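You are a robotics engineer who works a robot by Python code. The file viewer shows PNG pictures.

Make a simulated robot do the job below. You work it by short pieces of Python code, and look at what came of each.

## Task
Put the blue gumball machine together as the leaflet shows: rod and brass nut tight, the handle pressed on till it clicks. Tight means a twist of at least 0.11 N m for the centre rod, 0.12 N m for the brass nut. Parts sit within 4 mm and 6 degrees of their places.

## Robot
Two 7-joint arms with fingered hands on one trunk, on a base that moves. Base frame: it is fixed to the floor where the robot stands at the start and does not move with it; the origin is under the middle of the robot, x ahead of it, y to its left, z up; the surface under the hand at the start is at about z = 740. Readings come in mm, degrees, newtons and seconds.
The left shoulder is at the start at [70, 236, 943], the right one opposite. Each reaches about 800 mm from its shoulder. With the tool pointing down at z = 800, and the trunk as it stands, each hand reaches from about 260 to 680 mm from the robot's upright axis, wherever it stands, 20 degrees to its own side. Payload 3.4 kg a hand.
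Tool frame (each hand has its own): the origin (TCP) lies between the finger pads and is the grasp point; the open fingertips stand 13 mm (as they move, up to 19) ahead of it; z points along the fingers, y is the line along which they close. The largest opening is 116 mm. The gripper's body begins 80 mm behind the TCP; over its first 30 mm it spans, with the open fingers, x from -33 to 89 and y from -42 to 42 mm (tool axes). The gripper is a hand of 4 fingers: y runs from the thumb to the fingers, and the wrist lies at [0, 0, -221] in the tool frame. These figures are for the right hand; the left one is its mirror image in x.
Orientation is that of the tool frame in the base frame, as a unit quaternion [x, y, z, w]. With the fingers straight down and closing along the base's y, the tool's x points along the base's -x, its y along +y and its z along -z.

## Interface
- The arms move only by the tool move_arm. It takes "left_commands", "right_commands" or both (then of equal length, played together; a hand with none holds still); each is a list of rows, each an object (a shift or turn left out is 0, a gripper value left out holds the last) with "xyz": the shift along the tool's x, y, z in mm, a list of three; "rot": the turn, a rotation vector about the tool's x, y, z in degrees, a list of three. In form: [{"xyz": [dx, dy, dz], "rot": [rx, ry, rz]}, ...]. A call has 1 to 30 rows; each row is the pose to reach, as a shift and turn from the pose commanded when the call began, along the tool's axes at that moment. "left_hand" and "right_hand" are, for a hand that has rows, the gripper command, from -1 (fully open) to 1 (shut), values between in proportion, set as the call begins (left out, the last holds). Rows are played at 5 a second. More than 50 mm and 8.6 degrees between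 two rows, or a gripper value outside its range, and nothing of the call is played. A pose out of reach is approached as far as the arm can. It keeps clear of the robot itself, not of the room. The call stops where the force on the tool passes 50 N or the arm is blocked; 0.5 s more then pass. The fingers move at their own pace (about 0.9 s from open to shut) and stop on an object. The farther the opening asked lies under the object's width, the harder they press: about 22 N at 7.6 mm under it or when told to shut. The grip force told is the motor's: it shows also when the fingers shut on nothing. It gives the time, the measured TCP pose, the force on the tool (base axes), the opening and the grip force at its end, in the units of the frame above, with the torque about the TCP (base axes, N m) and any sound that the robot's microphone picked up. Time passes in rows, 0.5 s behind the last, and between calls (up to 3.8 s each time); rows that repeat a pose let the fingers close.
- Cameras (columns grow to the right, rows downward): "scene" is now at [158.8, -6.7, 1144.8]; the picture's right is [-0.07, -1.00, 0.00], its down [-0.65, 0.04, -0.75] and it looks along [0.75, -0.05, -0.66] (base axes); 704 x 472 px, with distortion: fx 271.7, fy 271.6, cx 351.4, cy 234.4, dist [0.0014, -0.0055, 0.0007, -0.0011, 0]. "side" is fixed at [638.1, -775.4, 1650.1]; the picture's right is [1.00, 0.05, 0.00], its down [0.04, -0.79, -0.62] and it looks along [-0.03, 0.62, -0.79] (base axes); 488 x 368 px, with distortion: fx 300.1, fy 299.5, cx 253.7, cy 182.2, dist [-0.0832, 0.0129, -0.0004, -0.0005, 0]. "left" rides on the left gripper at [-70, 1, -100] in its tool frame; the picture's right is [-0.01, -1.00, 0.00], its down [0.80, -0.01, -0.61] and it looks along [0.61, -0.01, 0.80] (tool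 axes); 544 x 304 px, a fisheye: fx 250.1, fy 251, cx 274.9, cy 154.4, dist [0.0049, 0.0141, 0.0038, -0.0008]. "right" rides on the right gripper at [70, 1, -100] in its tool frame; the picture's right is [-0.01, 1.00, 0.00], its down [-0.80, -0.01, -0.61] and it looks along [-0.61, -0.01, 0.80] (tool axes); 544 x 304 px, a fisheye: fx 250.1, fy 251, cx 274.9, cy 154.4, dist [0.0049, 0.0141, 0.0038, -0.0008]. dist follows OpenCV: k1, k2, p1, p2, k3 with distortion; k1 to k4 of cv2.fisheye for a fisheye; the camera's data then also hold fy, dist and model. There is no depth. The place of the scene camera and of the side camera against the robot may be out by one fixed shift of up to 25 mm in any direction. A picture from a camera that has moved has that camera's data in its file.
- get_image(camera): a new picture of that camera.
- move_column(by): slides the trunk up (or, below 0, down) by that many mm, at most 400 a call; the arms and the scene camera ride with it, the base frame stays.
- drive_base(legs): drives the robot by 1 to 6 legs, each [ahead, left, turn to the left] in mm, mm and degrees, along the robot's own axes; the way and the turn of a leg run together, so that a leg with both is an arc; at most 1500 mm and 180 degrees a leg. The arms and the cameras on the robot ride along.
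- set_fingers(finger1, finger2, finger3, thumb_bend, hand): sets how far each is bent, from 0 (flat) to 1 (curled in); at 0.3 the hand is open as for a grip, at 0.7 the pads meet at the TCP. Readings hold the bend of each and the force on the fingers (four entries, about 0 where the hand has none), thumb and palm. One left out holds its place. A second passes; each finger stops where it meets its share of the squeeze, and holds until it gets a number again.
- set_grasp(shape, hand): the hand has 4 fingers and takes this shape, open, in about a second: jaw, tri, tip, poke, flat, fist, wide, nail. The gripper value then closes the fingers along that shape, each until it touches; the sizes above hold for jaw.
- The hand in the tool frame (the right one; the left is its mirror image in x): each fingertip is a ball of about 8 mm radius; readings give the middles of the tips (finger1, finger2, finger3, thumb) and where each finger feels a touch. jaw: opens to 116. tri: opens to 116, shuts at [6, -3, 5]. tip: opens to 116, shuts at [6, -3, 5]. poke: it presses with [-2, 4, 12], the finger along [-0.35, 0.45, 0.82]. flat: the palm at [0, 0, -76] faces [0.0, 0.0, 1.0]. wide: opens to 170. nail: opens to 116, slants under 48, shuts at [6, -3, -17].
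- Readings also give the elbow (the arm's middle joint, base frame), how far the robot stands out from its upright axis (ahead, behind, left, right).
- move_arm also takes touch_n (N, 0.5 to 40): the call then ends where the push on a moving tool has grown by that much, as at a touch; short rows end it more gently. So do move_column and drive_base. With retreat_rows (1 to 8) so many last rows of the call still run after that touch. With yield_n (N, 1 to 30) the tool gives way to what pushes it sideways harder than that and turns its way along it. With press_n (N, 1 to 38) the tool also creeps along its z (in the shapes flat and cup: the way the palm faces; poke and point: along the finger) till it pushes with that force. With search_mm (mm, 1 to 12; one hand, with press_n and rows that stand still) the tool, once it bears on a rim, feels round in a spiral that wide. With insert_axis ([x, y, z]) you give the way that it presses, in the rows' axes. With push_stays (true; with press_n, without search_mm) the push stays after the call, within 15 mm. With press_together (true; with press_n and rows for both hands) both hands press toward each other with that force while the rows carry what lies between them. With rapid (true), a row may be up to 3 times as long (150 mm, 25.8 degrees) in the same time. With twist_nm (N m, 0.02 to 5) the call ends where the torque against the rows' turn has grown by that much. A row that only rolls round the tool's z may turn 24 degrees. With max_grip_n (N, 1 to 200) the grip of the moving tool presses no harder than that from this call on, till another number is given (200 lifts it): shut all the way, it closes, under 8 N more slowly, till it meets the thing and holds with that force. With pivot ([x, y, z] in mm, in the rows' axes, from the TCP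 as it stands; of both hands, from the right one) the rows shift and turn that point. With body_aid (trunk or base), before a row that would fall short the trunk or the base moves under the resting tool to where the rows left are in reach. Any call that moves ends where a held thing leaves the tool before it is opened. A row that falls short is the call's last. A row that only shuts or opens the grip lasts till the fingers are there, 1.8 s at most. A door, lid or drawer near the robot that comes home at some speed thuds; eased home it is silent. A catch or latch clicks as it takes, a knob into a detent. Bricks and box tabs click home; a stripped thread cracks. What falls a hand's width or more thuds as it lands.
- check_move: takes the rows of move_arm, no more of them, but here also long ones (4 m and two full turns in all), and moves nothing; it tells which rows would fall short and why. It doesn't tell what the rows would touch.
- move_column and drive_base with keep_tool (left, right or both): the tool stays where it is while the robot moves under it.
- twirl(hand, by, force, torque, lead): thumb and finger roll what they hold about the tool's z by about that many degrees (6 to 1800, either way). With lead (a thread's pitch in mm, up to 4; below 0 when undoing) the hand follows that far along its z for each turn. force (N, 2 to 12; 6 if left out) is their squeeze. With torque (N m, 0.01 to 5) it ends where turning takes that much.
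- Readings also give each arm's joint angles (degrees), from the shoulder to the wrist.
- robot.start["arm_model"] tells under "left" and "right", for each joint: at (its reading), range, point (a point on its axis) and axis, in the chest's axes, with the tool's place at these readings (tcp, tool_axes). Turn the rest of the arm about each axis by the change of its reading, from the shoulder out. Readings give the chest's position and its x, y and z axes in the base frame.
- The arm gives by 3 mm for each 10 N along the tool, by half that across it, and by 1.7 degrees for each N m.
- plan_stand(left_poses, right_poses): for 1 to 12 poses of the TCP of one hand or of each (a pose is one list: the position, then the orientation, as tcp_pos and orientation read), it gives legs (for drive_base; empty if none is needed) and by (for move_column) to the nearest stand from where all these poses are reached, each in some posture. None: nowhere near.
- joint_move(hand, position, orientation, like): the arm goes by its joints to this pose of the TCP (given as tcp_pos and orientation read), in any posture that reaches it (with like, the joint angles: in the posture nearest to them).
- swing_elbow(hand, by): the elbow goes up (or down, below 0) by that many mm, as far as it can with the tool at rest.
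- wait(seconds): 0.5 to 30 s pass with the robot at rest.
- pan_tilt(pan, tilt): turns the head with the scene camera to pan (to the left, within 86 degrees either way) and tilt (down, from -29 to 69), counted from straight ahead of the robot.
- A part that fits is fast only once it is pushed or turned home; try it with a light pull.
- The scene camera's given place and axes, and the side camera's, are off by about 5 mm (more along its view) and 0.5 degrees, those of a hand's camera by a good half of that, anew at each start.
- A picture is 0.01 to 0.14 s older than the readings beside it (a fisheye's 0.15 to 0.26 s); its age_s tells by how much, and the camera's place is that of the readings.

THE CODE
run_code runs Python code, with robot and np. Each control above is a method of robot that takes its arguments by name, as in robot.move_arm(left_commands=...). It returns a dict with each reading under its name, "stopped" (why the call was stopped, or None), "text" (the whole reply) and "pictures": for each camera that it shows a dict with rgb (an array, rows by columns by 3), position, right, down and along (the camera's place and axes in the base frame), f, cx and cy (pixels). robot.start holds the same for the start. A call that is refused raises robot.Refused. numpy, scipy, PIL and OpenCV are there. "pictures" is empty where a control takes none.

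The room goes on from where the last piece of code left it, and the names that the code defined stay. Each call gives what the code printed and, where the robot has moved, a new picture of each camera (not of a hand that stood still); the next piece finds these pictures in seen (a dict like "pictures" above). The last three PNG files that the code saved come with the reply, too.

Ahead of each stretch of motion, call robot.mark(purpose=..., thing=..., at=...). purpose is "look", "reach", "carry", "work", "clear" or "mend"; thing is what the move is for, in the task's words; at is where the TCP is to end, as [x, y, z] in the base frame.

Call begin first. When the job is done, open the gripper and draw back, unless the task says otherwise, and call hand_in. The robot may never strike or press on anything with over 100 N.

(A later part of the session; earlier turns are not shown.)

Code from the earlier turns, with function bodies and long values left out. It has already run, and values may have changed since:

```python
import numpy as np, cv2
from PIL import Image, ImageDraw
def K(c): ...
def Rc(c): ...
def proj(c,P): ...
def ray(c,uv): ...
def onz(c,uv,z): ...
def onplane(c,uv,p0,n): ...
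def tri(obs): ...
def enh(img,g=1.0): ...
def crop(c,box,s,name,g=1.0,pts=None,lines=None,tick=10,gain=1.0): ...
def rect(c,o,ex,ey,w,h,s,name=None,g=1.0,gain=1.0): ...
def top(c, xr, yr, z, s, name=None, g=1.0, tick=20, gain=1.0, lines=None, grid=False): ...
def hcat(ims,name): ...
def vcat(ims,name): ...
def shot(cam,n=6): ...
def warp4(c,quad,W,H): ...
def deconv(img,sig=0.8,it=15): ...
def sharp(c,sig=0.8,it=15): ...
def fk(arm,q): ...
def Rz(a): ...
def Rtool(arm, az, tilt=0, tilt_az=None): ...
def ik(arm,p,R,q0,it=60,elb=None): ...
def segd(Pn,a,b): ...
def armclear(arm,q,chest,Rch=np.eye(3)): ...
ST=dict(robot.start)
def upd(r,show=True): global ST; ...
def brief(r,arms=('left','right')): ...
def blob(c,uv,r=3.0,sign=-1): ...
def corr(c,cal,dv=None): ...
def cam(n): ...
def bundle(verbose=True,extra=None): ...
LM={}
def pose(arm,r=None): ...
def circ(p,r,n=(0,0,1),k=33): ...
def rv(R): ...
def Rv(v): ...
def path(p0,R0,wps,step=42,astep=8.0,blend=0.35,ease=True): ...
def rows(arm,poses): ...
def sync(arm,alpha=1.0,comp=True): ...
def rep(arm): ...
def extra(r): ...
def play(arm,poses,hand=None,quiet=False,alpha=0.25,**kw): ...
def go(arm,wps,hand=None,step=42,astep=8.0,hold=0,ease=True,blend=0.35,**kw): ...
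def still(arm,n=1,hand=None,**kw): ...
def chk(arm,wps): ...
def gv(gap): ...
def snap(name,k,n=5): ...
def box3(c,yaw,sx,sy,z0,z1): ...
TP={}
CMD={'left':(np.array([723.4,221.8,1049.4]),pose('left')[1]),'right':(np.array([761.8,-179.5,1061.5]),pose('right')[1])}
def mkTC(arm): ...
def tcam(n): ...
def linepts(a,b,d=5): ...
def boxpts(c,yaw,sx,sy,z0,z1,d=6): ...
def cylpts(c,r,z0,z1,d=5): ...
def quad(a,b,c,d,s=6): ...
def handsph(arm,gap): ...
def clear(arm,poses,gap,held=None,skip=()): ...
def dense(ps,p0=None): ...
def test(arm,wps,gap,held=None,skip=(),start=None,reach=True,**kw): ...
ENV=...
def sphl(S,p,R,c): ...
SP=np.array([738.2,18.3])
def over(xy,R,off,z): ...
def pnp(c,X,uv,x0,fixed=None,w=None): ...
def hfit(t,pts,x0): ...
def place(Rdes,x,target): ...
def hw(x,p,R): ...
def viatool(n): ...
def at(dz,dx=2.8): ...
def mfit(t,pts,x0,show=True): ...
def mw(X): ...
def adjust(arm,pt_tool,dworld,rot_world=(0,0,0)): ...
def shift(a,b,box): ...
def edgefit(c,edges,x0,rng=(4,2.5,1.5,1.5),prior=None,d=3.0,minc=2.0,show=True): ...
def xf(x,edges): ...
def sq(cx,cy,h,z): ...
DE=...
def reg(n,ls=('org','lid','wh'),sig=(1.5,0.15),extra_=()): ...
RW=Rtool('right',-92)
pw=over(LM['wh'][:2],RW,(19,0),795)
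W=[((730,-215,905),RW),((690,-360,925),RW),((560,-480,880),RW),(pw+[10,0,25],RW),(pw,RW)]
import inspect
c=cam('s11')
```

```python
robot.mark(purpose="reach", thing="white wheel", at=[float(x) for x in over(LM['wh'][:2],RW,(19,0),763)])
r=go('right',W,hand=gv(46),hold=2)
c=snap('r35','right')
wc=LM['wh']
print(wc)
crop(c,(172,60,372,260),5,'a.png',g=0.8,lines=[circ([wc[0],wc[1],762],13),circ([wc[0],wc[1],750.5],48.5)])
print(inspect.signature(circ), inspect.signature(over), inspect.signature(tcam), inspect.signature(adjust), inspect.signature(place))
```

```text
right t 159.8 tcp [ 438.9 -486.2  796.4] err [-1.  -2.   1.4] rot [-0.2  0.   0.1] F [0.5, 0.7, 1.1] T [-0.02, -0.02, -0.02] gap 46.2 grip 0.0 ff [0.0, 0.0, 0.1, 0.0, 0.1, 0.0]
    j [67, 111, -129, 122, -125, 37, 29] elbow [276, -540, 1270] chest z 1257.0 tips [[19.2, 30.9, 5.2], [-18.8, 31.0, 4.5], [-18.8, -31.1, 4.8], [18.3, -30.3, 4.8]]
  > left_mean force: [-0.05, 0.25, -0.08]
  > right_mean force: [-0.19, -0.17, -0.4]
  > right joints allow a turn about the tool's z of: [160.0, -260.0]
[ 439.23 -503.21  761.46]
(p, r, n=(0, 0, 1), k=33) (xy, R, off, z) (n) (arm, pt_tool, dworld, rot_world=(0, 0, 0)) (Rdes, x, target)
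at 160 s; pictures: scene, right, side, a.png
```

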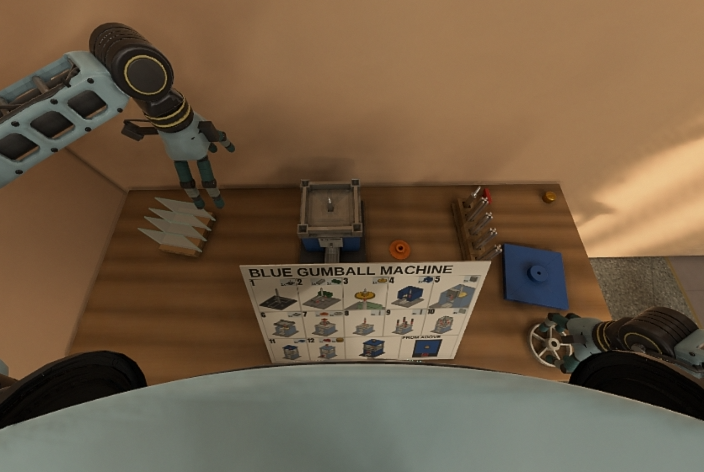

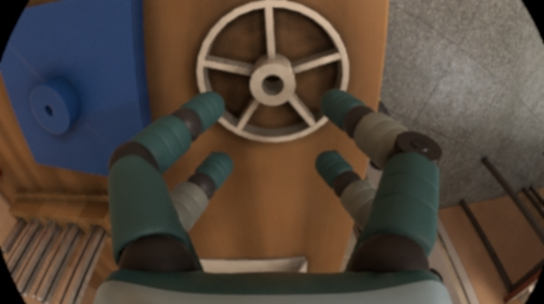

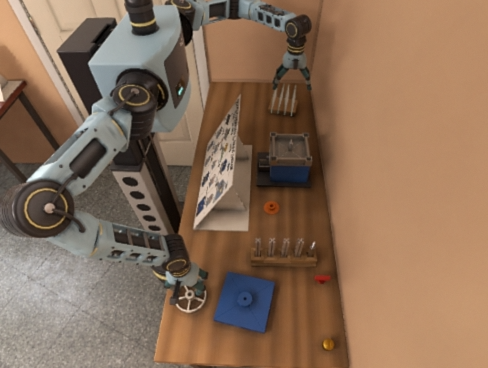

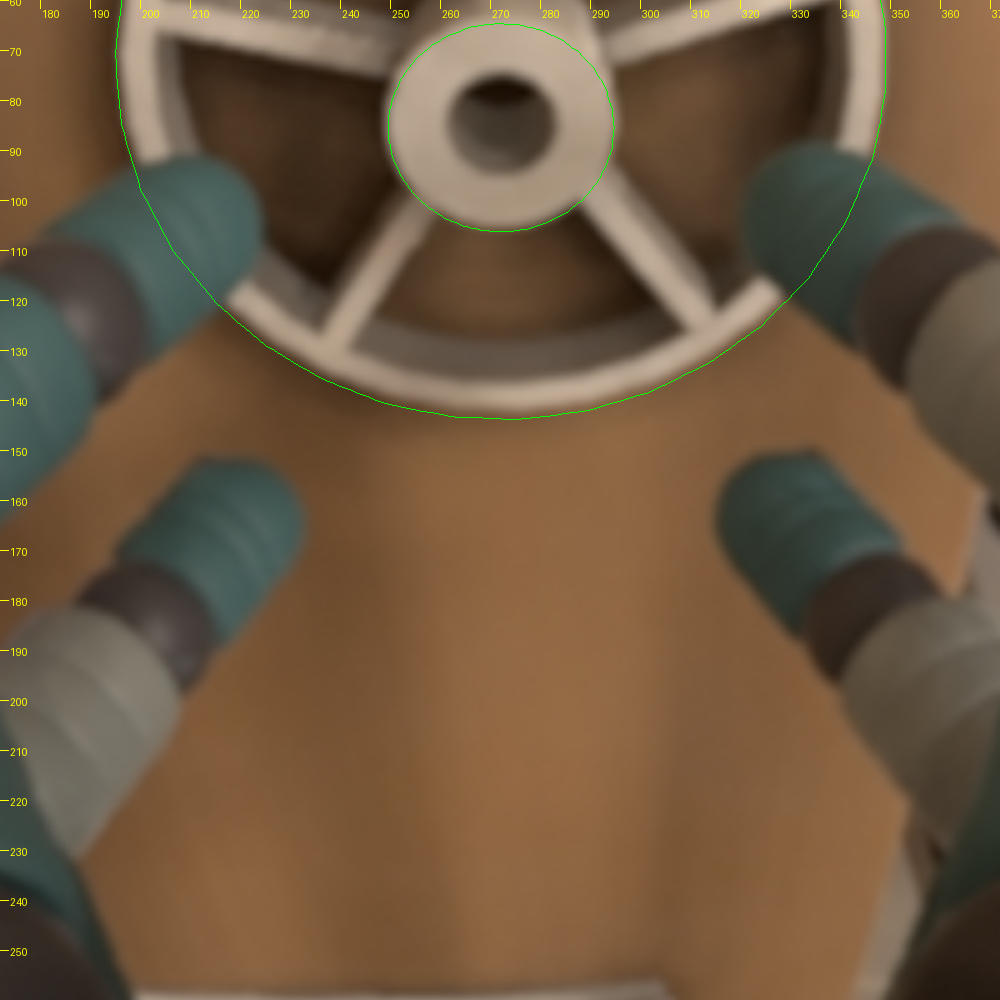

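```python
tc=tcam('r35');p,R=pose('right')
for zt in (32.5,34.4,36):
    print(zt,onz(tc,np.array([[272.3,84.6]]),zt), np.ptp(onz(tc,np.array([[248.5,85],[295.5,85]]),zt)[:,1]),np.ptp(onz(tc,np.array([[261.5,85],[283.3,85]]),zt)[:,1]))
print(onz(c,np.array([[272.3,84.6]]),762), CMD['right'])
sp=onz(c,np.array([[203,64],[341,57],[238,128],[313,124],[269,8]]),750.5)-[439.3,-503.3,0]
print(np.degrees(np.arctan2(sp[:,1],sp[:,0])),np.hypot(sp[:,0],sp[:,1]))
```

```text
32.5 [[18.76  0.29 32.5 ]] 26.664706456216077 12.344044573550367
34.4 [[18.01  0.28 34.4 ]] 27.044632484007973 12.519925895529884
36 [[17.38  0.26 36.  ]] 27.3645701916222 12.668036482460003
[[ 439.13 -504.22  762.  ]] (array([ 439.64, -484.71,  795.35]), array([[-0.03, -1.  , -0.  ],
       [-1.  ,  0.03, -0.  ],
       [ 0.  , -0.  , -1.  ]]))
[ -17.59 -161.89   53.59  128.54  -90.31] [43.68 44.42 42.26 42.41 43.57]
at 160 s; pictures: none, as the robot has not moved
```

```python
p0,R0=CMD['right']
pt=p0+R0@np.array([-0.8,0.3,0])
go('right',[((pt[0],pt[1],772),R0)],hand=gv(38),quiet=True)
go('right',[((pt[0],pt[1],760.5),R0)],step=3,ease=False,touch_n=2)
c=snap('r36','right')
crop(c,(172,30,372,230),5,'a.png',g=0.8)
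```

```text
> right joints allow a turn about the tool's z of: [140.0, -220.0]
right t 162.2 tcp [ 439.2 -483.5  766.3] err [-0.2  0.4  5.8] rot [-0.   0.1  0. ] F [-0.1, 0.3, 1.4] T [0.03, -0.03, 0.01] gap 37.1 grip 0.0 ff [0.0, 0.4, 0.8, 0.1, 0.0, 0.0]
    j [58, 102, -126, 117, -131, 30, 40] elbow [318, -548, 1259] chest z 1257.3 tips [[19.3, 27.5, 5.3], [-19.3, 27.2, 4.9], [-19.1, -27.5, 4.3], [17.8, -27.5, 5.4]]
STOPPED: stopped in row 4 (right hand): the force on the tool changed by as much as was asked; the commanded pose now lies on the row's line, as far along as the tool got
  > right_touch: [-, [-17.1, 29.0, 13.4], [-17.5, -29.1, 14.3], -]
  > right joints allow a turn about the tool's z of: [140.0, -220.0]
at 162 s; pictures: scene, right, side, a.png
```

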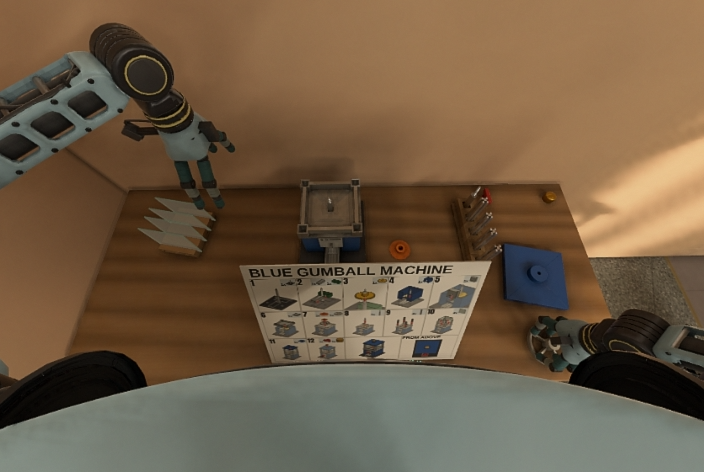

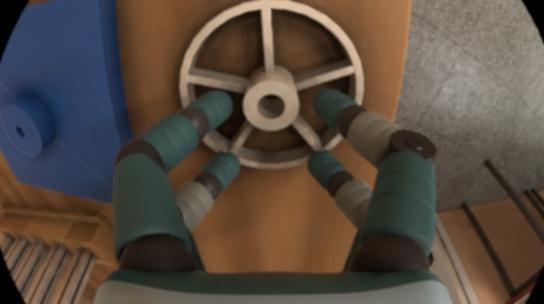

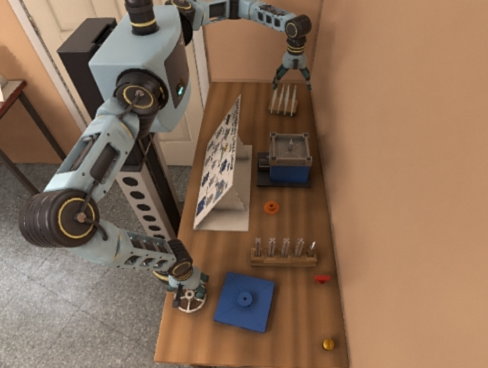

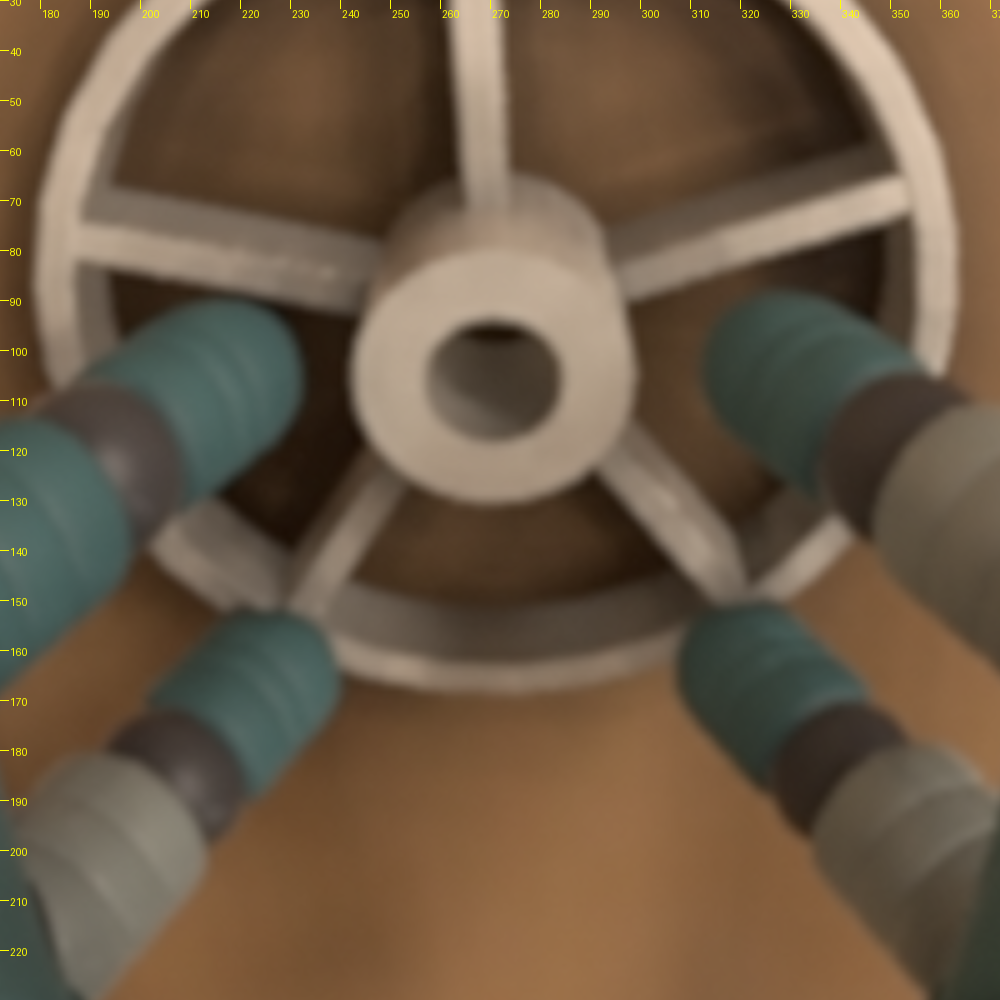

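```python
t1=tcam('r35');t2=tcam('r36')
p1,R1_=TP['r35'][2];p2,R2_=TP['r36'][2]
print(R2_.T@(p2-p1))
for zt in (0,2,3,4,5,6):
    a=onz(t2,np.array([[270.8,105.7]]),zt)[0]; d=np.ptp(onz(t2,np.array([[242,105],[299.3,105]]),zt)[:,1]); dh=np.ptp(onz(t2,np.array([[257,105.7],[284.5,105.7]]),zt)[:,1])
    b=onz(t1,np.array([[272.3,84.6]]),zt+30.1)[0]; d1=np.ptp(onz(t1,np.array([[248.5,85],[295.5,85]]),zt+30.1)[:,1])
    print(zt,a,round(d,2),round(dh,2),b-R2_.T@(p2-p1),round(d1,2))
# rim centre at tool z=14
def fitcirc(P):
    A=np.c_[2*P[:,:2],np.ones(len(P))];s=np.linalg.lstsq(A,(P[:,:2]**2).sum(1),rcond=None)[0];return s[:2],np.sqrt(s[2]+s[0]**2+s[1]**2)
for zt in (13,14,15):
    print(zt,fitcirc(onz(t2,np.array([[178.8,85],[363.5,83],[270,168.3],[201,30],[338,30],[342,137],[202,140]]),zt)))
```

```text
[-2.75 -0.25 30.1 ]
0 [21.44 -0.26  0.  ] 25.67 12.3 [22.46  0.56  0.  ] 26.18
2 [20.45 -0.29  2.  ] 26.18 12.55 [21.67  0.55  2.  ] 26.58
3 [19.96 -0.31  3.  ] 26.44 12.67 [21.28  0.54  3.  ] 26.78
4 [19.46 -0.33  4.  ] 26.69 12.79 [20.88  0.53  4.  ] 26.98
5 [18.97 -0.34  5.  ] 26.94 12.91 [20.49  0.52  5.  ] 27.18
6 [18.47 -0.36  6.  ] 27.2 13.04 [20.09  0.51  6.  ] 27.38
13 (array([20.05, -0.58]), np.float64(46.53119199029483))
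14 (array([19.6, -0.6]), np.float64(46.93989994103192))
15 (array([19.15, -0.61]), np.float64(47.348607891769014))
at 162 s; pictures: none, as the robot has not moved
```

```python
print(CMD['right'][0])
pn,Rn=adjust('right',(19,0,5),(0.4,-0.3,-1.3),(2.5,0,2))
go('right',[(pn,Rn)],ease=False,quiet=True)
still('right',4,hand=1.0,max_grip_n=10)
c=snap('r37','right')
crop(c,(172,30,372,230),5,'a.png',g=0.8)
```

```text
[ 439.2 -483.5  766.3]
  > right joints allow a turn about the tool's z of: [150.0, -210.0]
right t 164.9 tcp [ 438.6 -485.5  764.7] err [-0.3 -1.1 -0.9] rot [ 0.1  0.  -0.2] F [-0.7, 0.1, -0.5] T [0.0, 0.03, -0.04] gap 13.5 grip 9.8 ff [5.2, 0.1, 0.1, 0.1, 5.1, 0.1]
    j [56, 102, -124, 115, -122, 27, 30] elbow [315, -548, 1264] chest z 1257.4 tips [[18.7, 19.4, 5.0], [-18.3, 6.3, 4.0], [-19.3, -6.0, 4.2], [17.8, -18.6, 5.3]]
  > left_mean force: [0.12, -0.04, -0.13]
  > right_mean force: [-0.07, -0.11, -0.01]
  > right_touch: [[19.2, 14.1, 6.1], -, -, [19.5, -12.6, 6.2]]
  > right joints allow a turn about the tool's z of: [150.0, -210.0]
at 165 s; pictures: scene, right, side, a.png
```

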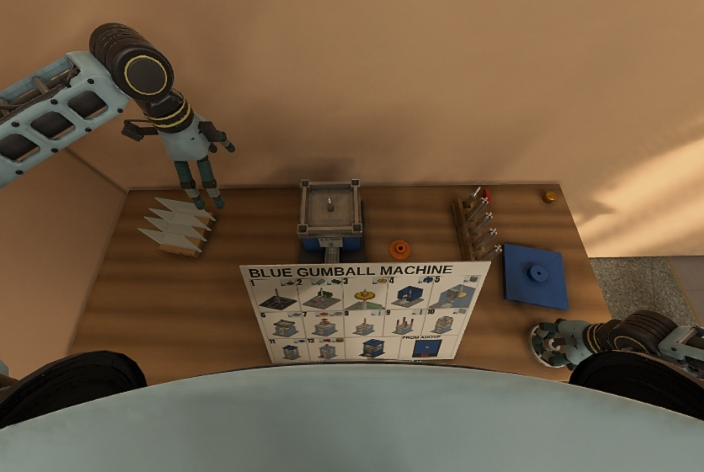

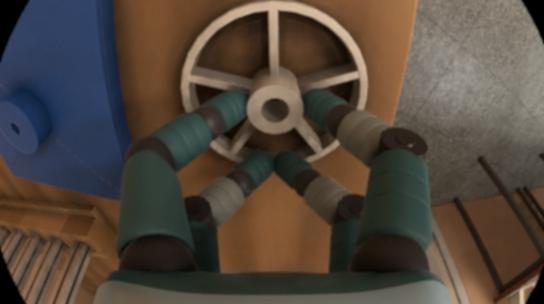

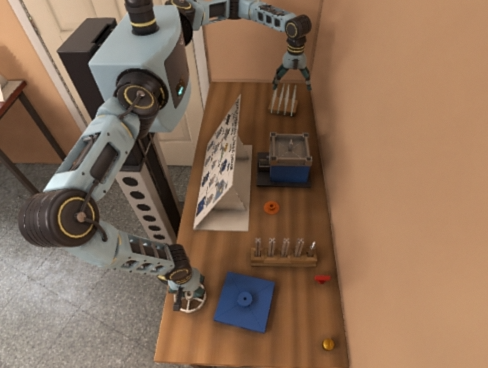

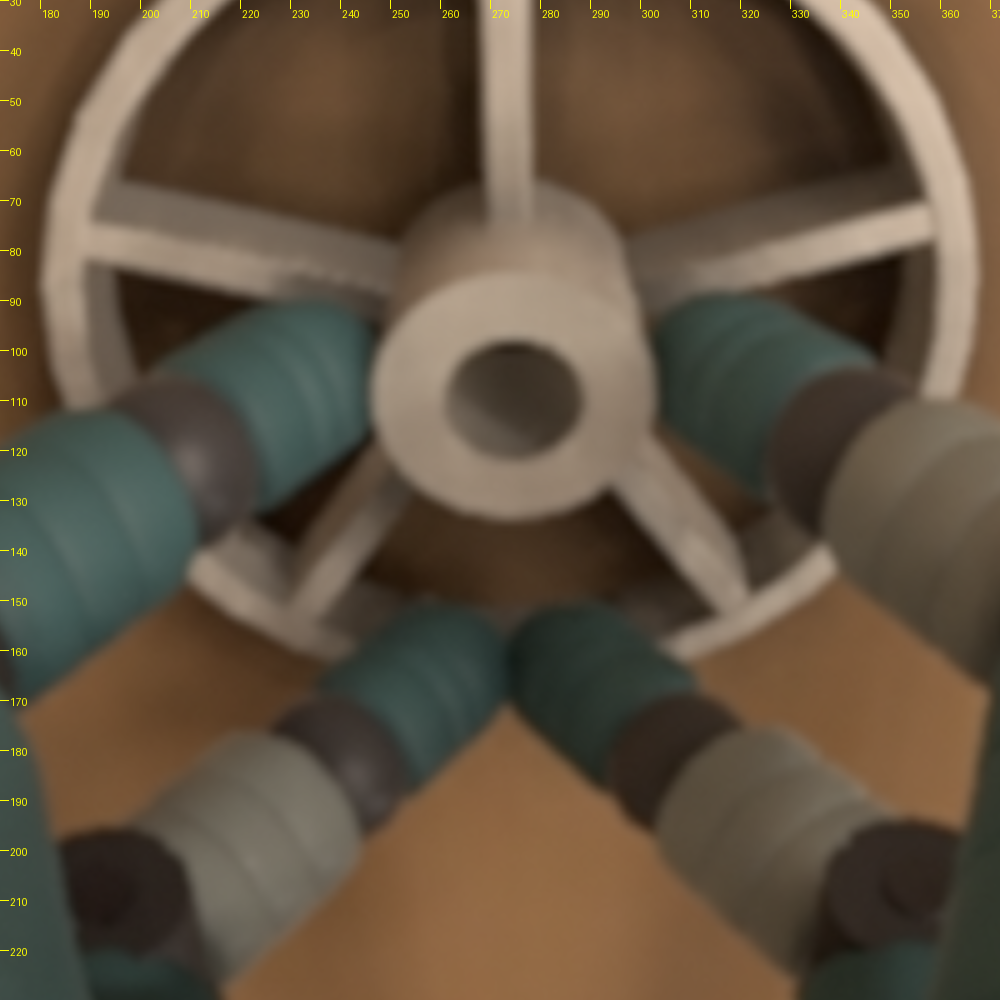

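```python
p0,R0=CMD['right']
HW=np.array([18.6,0.7,2.5])   # hub top centre in tool frame
RW2=Rz(1.5)@R0
def tcp_for(R,pt_tool,target): return np.array(target,float)-R@np.array(pt_tool,float)
pe=tcp_for(RW2,HW,(SP[0],SP[1],909.5+24+12))
heldw=np.concatenate([circ(HW+[0,0,z],48) for z in (11,24)])
lift=[(p0+[0,0,d],R0) for d in (3,9,17,27,40)]
W=[(p0+[25,0,85],R0),((570,-470,920),R0),((700,-350,955),RW2),((735,-150,958),RW2),(pe,RW2)]
test('right',W,27,held=heldw,start=lift[-1],step=34)
print(pe,SP)
```

```text
clearance 49 rows {'spindle': (15, 43, 'held'), 'lid': (39, 2, 'held')}
shoulder-wrist 306 498
every row is in reach
right 
[738.44  36.79 948.81] [738.2  18.3]
at 165 s; pictures: scene, side
```

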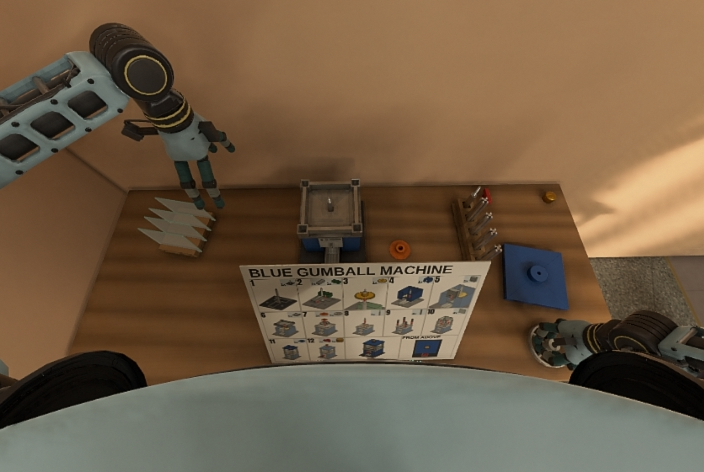

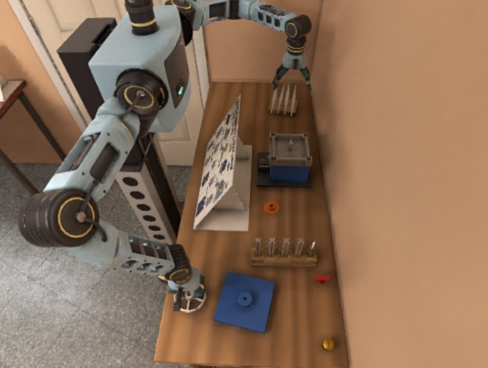

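```python
robot.mark(purpose="carry", thing="white wheel", at=[float(pe[0]),float(pe[1]),886.0])
r=play('right',lift)
ff=ST['right_finger forces']
if ff[0]>3 and not r['stopped']:
    r=go('right',W,step=34,hold=2)
c=snap('r38','right');cl=snap('l32','left');cs=snap('s12','scene')
crop(c,(122,0,422,260),3.5,'a.png',g=0.8,lines=[circ([SP[0],SP[1],909.5],3),circ([SP[0],SP[1],896.5],6)])
u=proj(cl,[SP[0],SP[1],910])[0];print(u)
crop(cl,(int(u[0])-70,int(u[1])-60,int(u[0])+70,int(u[1])+60),7,'b.png',g=0.8)
```

```text
right t 166.5 tcp [ 438.9 -484.3  805.2] err [ 0.1  0.4 -0.2] rot [0.  0.1 0. ] F [0.4, -0.9, -1.1] T [0.01, -0.02, -0.01] gap 14.2 grip 10.4 ff [9.5, 0.0, 0.1, 0.1, 9.4, 0.0]
    j [55, 111, -118, 122, -117, 33, 22] elbow [290, -539, 1287] chest z 1257.4 tips [[19.4, 19.9, 4.9], [-18.3, 6.3, 4.0], [-19.0, -4.7, 3.9], [17.9, -16.8, 4.3]]
  > right_touch: [[18.2, 13.7, 4.6], -, -, [18.3, -11.7, 3.7]]
  > right joints allow a turn about the tool's z of: [180.0, -260.0]
right t 172.6 tcp [738.8  35.3 949.9] err [ 0.4 -1.5  1.1] rot [-0.1 -0.2 -0.2] F [-0.3, 0.2, -1.6] T [-0.02, 0.01, 0.0] gap 12.9 grip 4.3 ff [4.7, 0.0, 0.0, 0.0, 4.6, 0.0]
    j [75, 2, -86, 75, -105, 87, 71] elbow [621, -257, 1184] chest z 1256.1 tips [[19.3, 19.9, 5.6], [-18.3, 6.3, 4.0], [-18.5, -6.3, 3.6], [18.0, -18.4, 4.9]]
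  > left_mean force: [-0.18, -0.18, 0.09]
  > right_mean force: [0.12, 0.31, -0.27]
  > right_touch: [[18.4, 14.2, 5.3], -, -, [18.4, -11.9, 4.7]]
  > right joints allow a turn about the tool's z of: [100.0, -240.0]
[267.71 241.3 ]
at 173 s; pictures: scene, right, side, a.png, b.png
```

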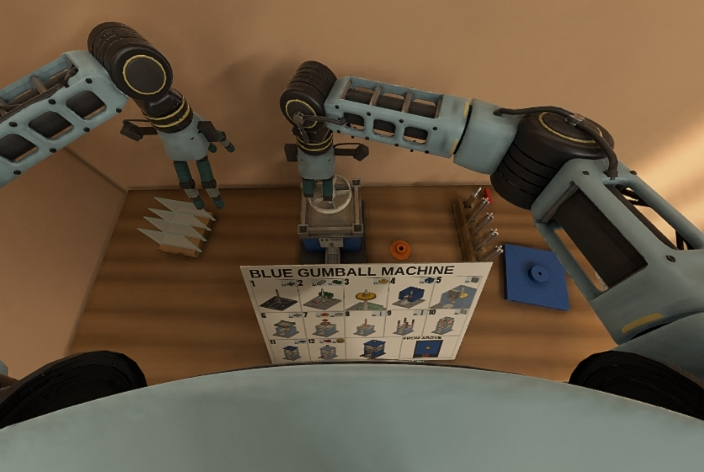

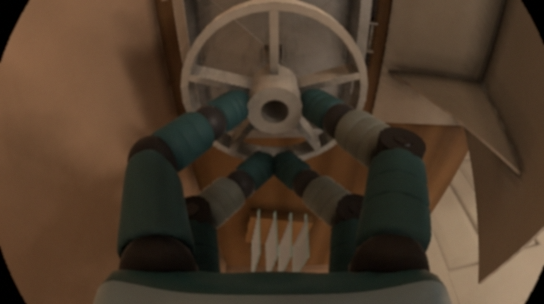

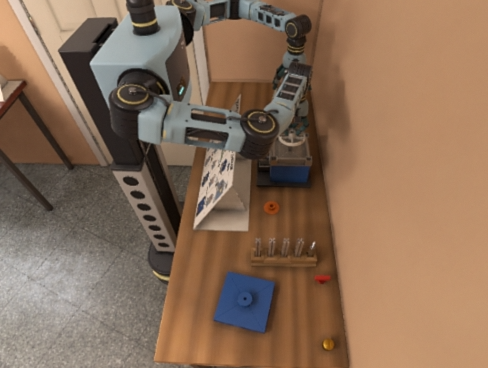

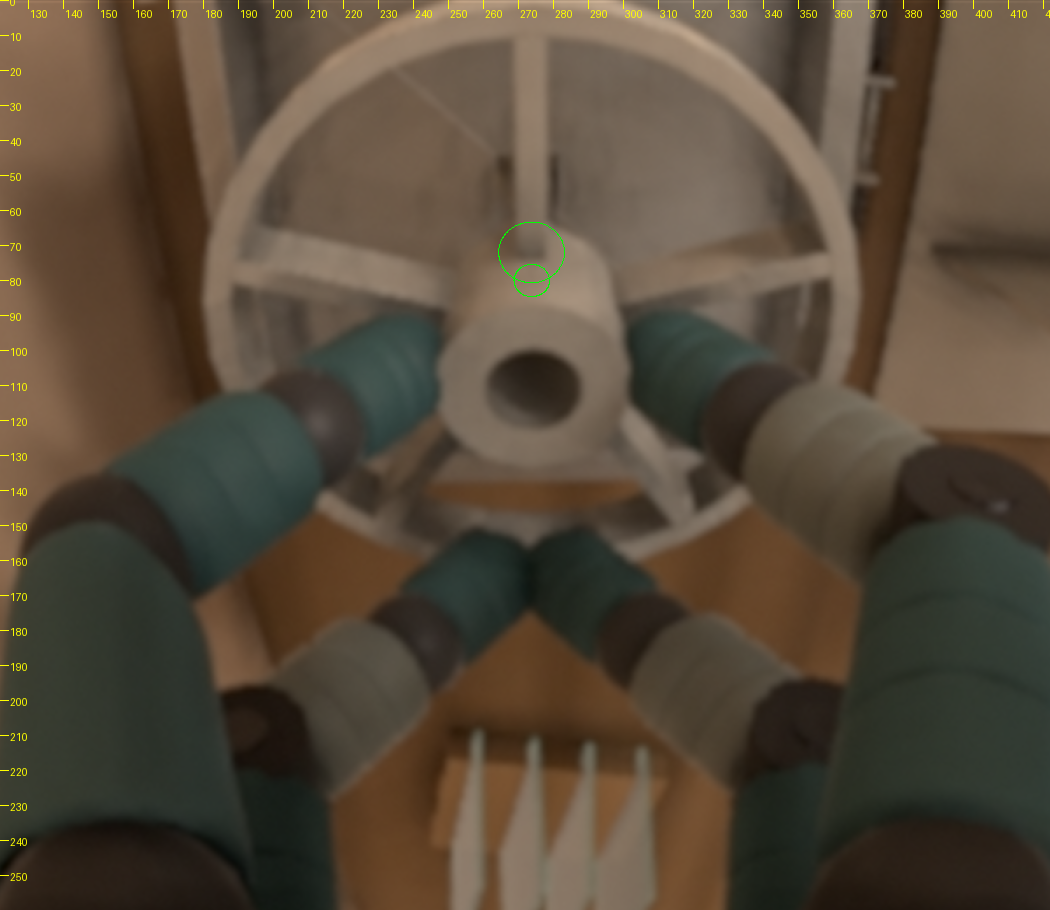

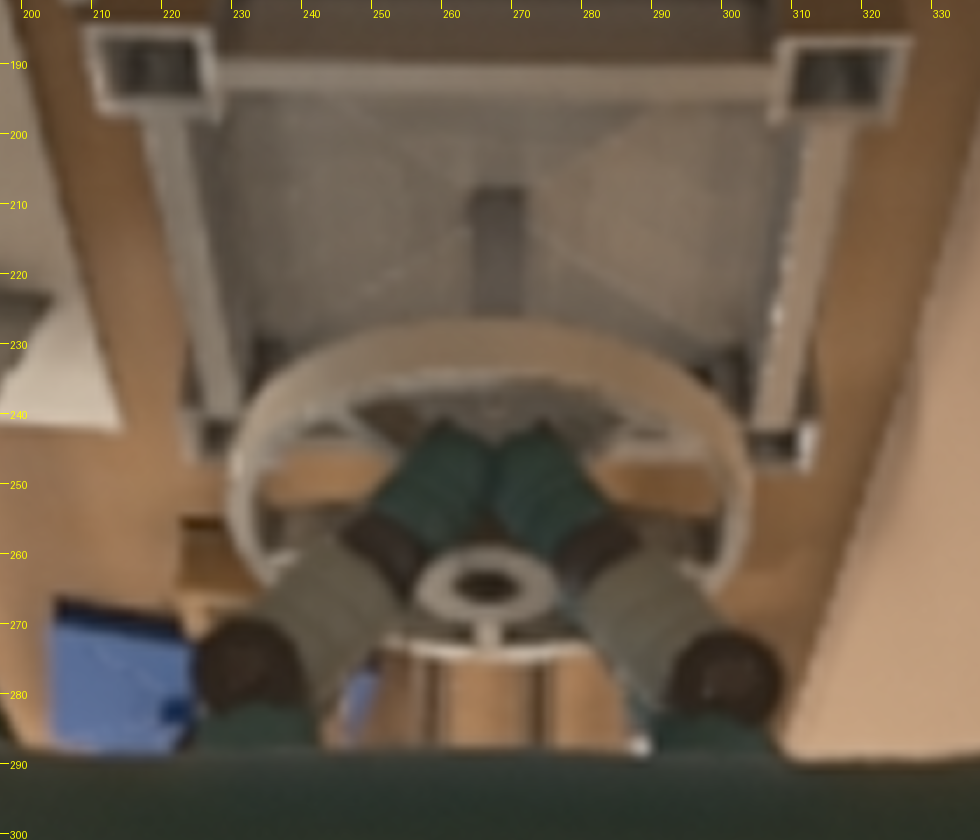

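```python
def arc(r,z,a0,a1,k=12,c=(0,0)):
    a=np.radians(np.linspace(a0,a1,k));return np.c_[c[0]+r*np.cos(a),c[1]+r*np.sin(a),np.full(k,z)]
WE=[arc(13.3,0,110,250),arc(13.3,0,-60,60),arc(6.35,0,0,360,20),arc(47,10.3,-105,-25),arc(47,10.3,25,105),arc(43.2,10.3,-60,-10),arc(43.2,10.3,10,60),arc(47,10.3,135,150,4),arc(47,10.3,-150,-135,4)]
t1=tcam('r37');t2=tcam('r38')
x1=edgefit(t1,WE,[18.6,0.9,2.5,0,0,0],prior=[9,9,9,9,9,.01],d=1.5)
x2=edgefit(t2,WE,[17.5,0.9,4,0,6,0],prior=[9,9,9,9,9,.01],d=1.5)
a=crop(t1,(172,0,372,180),4,None,g=0.8,lines=xf(x1,WE));b=crop(t2,(172,0,372,180),4,None,g=0.7,lines=xf(x2,WE));hcat([a,b],'a.png')
p,R=pose('right')
for x,(p,R) in ((x1,TP['r37'][2]),(x2,TP['r38'][2])):
    print('axis',R@Rv(x[3:6])@[0,0,1],'top',p+R@x[:3],'bottom',p+R@(x[:3]+Rv(x[3:6])@[0,0,24]))
print(DE)
```

```text
fit [18.55  1.43  0.78  0.54  3.98  0.  ] n 148 / 163 med err 0.28
fit [18.21  1.25  0.8   0.24  8.13 -0.  ] n 144 / 163 med err 0.35
axis [ 0.01 -0.02 -1.  ] top [ 437.11 -504.    763.09] bottom [ 437.26 -504.58  739.1 ]
axis [ 0.01 -0.1  -1.  ] top [737.96  17.11 948.32] bottom [738.12  14.73 924.44]
[[(-74, -74, 0), (-50, -74, 0), (-50, -50, 0), (-74, -50, 0), (-74, -74, 0)], [(-74, 50, 0), (-50, 50, 0), (-50, 74, 0), (-74, 74, 0), (-74, 50, 0)], [(-6.35, -6.35, 21.3), (6.35, -6.35, 21.3), (6.35, 6.35, 21.3), (-6.35, 6.35, 21.3), (-6.35, -6.35, 21.3)], [(-65.7, -48, 1), (-65.7, 48, 1)], [(-58, -48, 1), (-58, 48, 1)], [(58, -48, 1), (58, 48, 1)], [(66, -48, 1), (66, 48, 1)], [(-48, -66, 1), (-25, -66, 1)], [(-48, -58, 1), (-25, -58, 1)], [(-48, 58, 1), (-25, 58, 1)], [(-48, 66, 1), (-25, 66, 1)], [(50, -50, 0), (74, -50, 0)], [(50, 50, 0), (74, 50, 0)]]
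at 173 s; pictures: a.png
```

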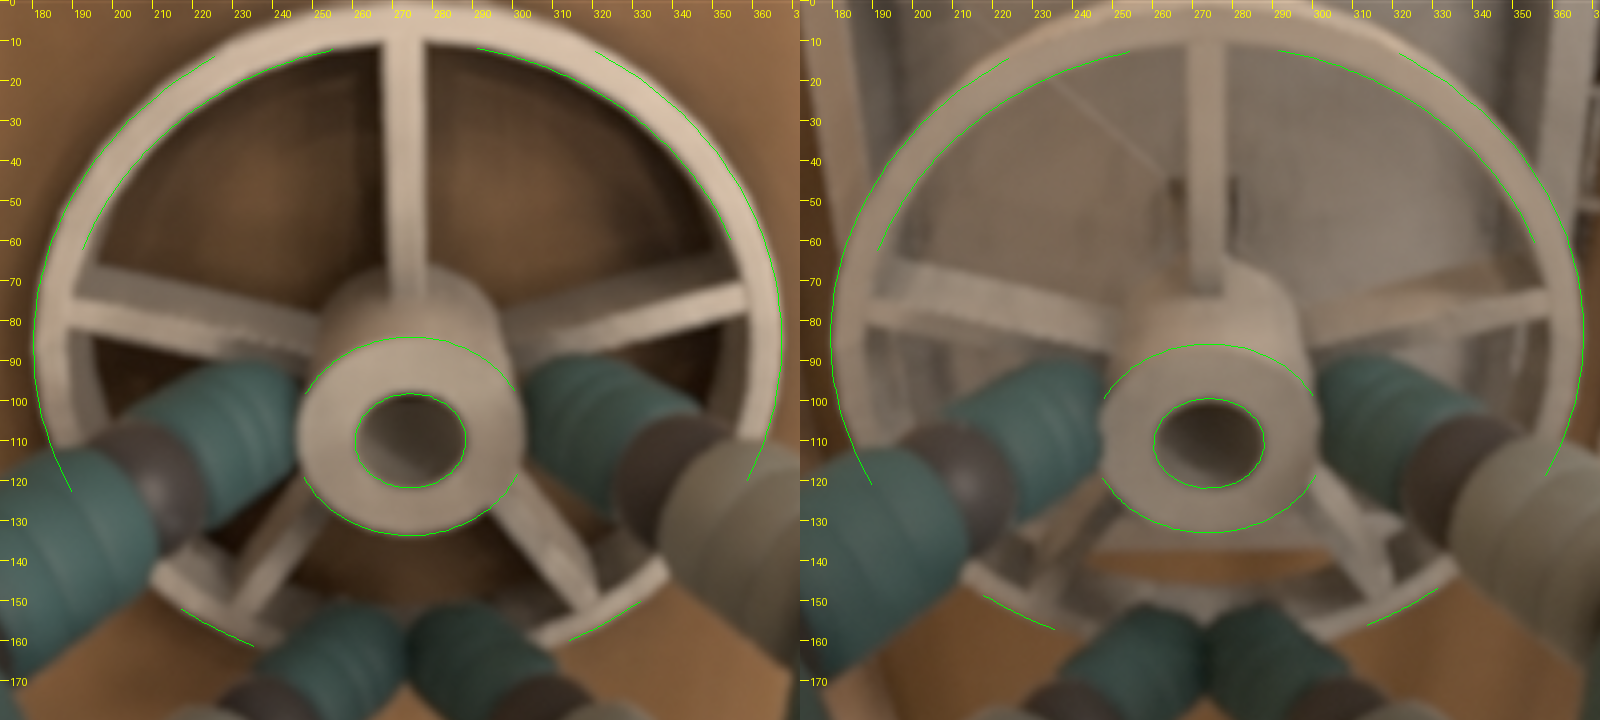

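```python
c=cam('r38');cl=cam('l32');cs=cam('s12')
DL=[np.array(e,float) for e in DE]
def deckw(x): return xf(np.array([x[0],x[1],880.5,180,0,0.]),[np.array(e,float)@Rz(-1.7).T for e in DE])
Ld=deckw(SP)
a=crop(c,(152,0,392,180),4,None,g=0.7,lines=Ld)
u=proj(cs,[SP[0],SP[1],910])[0]
p,R=TP['r38'][2]
Ww=[(np.array(e)@R.T+p) for e in xf(x2,[arc(47,10.3,0,360,40),arc(47,24,0,360,40),arc(13.3,24,0,360,20)])]
b=crop(cs,(int(u[0])-40,int(u[1])-35,int(u[0])+40,int(u[1])+45),9,None,g=0.7,lines=Ld[:3]+Ww[:1])
hcat([a,b],'a.png')
b2=crop(cs,(int(u[0])-40,int(u[1])-35,int(u[0])+40,int(u[1])+45),9,None,g=0.7)
hcat([crop(cl,(197,175,337,295),7,None,g=0.8,lines=Ld+Ww[:2]),b2],'b.png')
```

```text
at 173 s; pictures: a.png, b.png
```

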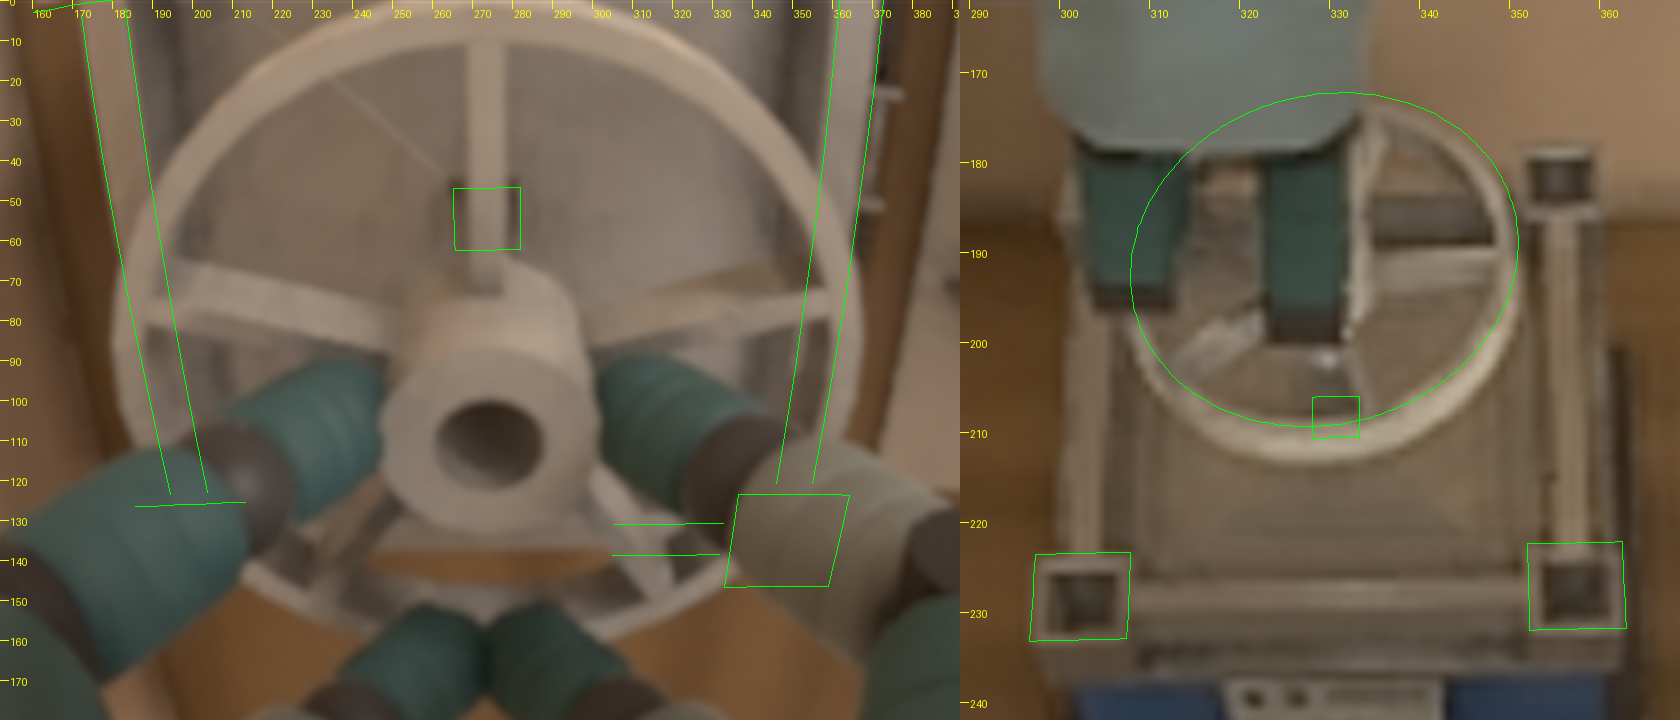

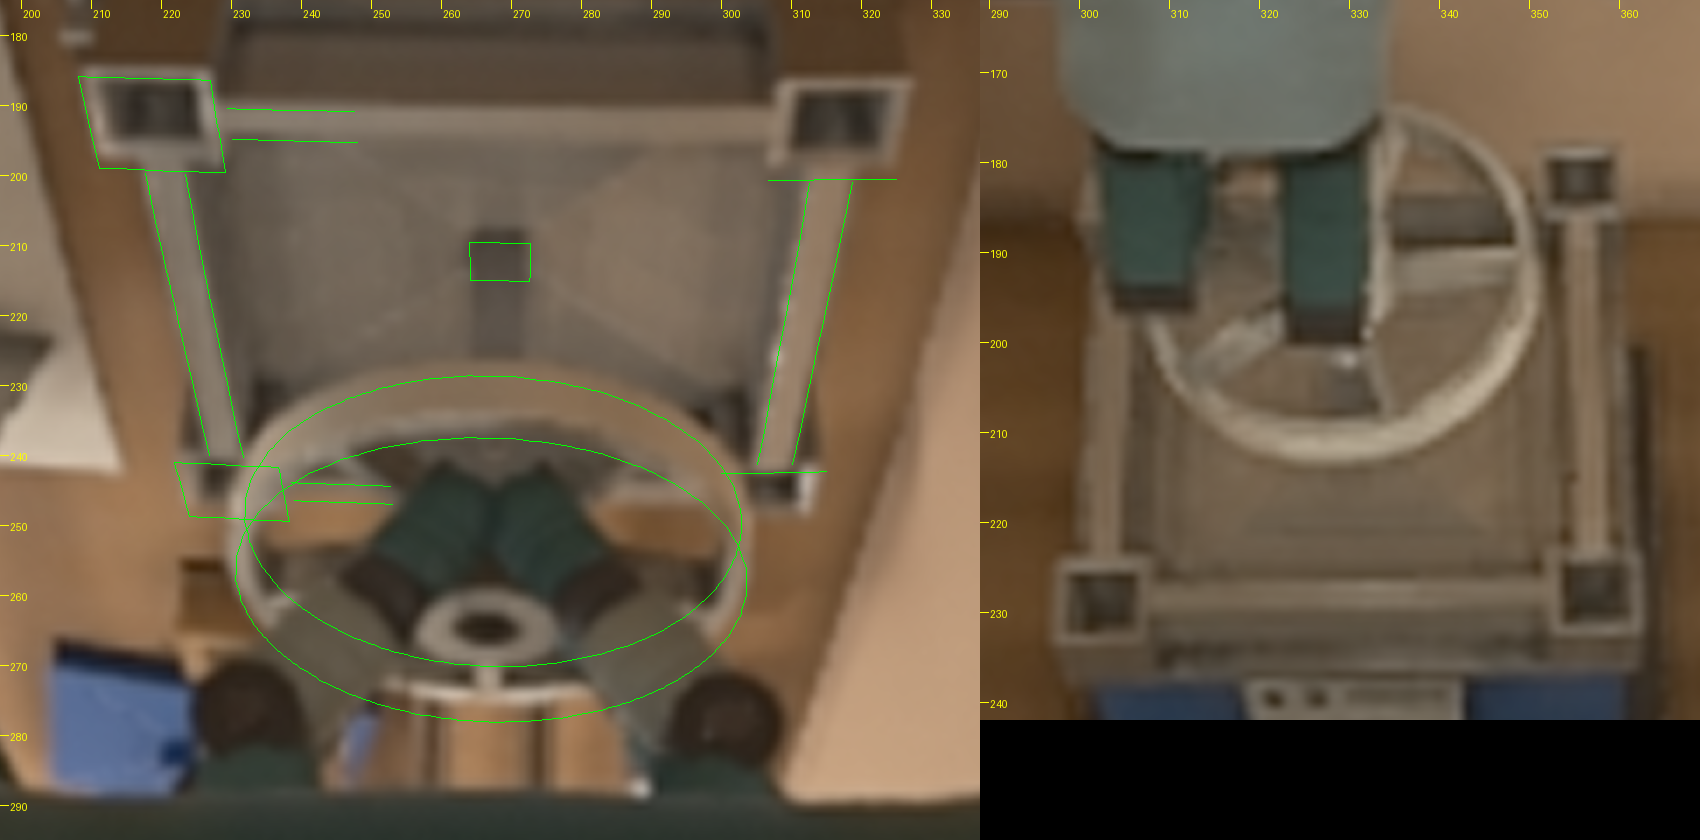

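```python
pb_=x2[:3]+Rv(x2[3:6]-[0.5,1.2,0])@[0,0,24]
pn,Rn=adjust('right',pb_,(1.6,2.5,-11),(4.5,0,0))
go('right',[(pn,Rn)],step=6,ease=False,quiet=True)
r=go('right',[(pn+[0,0,-57],Rn)],step=4.5,ease=False,touch_n=2.5)
p,R=pose('right');print('hub bottom',p+R@pb_)
c=snap('r39','right');cl=snap('l33','left')
hcat([crop(c,(172,0,372,180),4,None,g=0.7),crop(cl,(207,175,327,285),6.5,None,g=0.8)],'a.png')
```

```text
> right_touch: [[17.9, 14.3, 5.0], -, -, [17.4, -12.0, 4.5]]
  > right joints allow a turn about the tool's z of: [120.0, -240.0]
right t 176.9 tcp [739.2  36.3 884.9] err [-0.9 -0.6  2.3] rot [ 0.1  0.  -0.2] F [-0.7, -0.5, -0.6] T [-0.01, 0.01, 0.01] gap 13.5 grip 5.4 ff [6.0, 0.1, 0.0, 0.1, 5.4, 0.1]
    j [68, 4, -89, 73, -109, 76, 68] elbow [607, -264, 1152] chest z 1256.1 tips [[19.3, 19.9, 5.6], [-18.3, 6.3, 4.0], [-18.5, -6.3, 3.6], [17.9, -17.6, 3.1]]
STOPPED: stopped in row 13 (right hand): the force on the tool changed by as much as was asked; the commanded pose now lies on the row's line, as far along as the tool got
  > right_touch: [[17.7, 14.2, 5.9], -, -, [18.3, -12.3, 5.1]]
  > right joints allow a turn about the tool's z of: [110.0, -240.0]
hub bottom [738.22  18.35 857.87]
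at 177 s; pictures: scene, right, side, a.png
```

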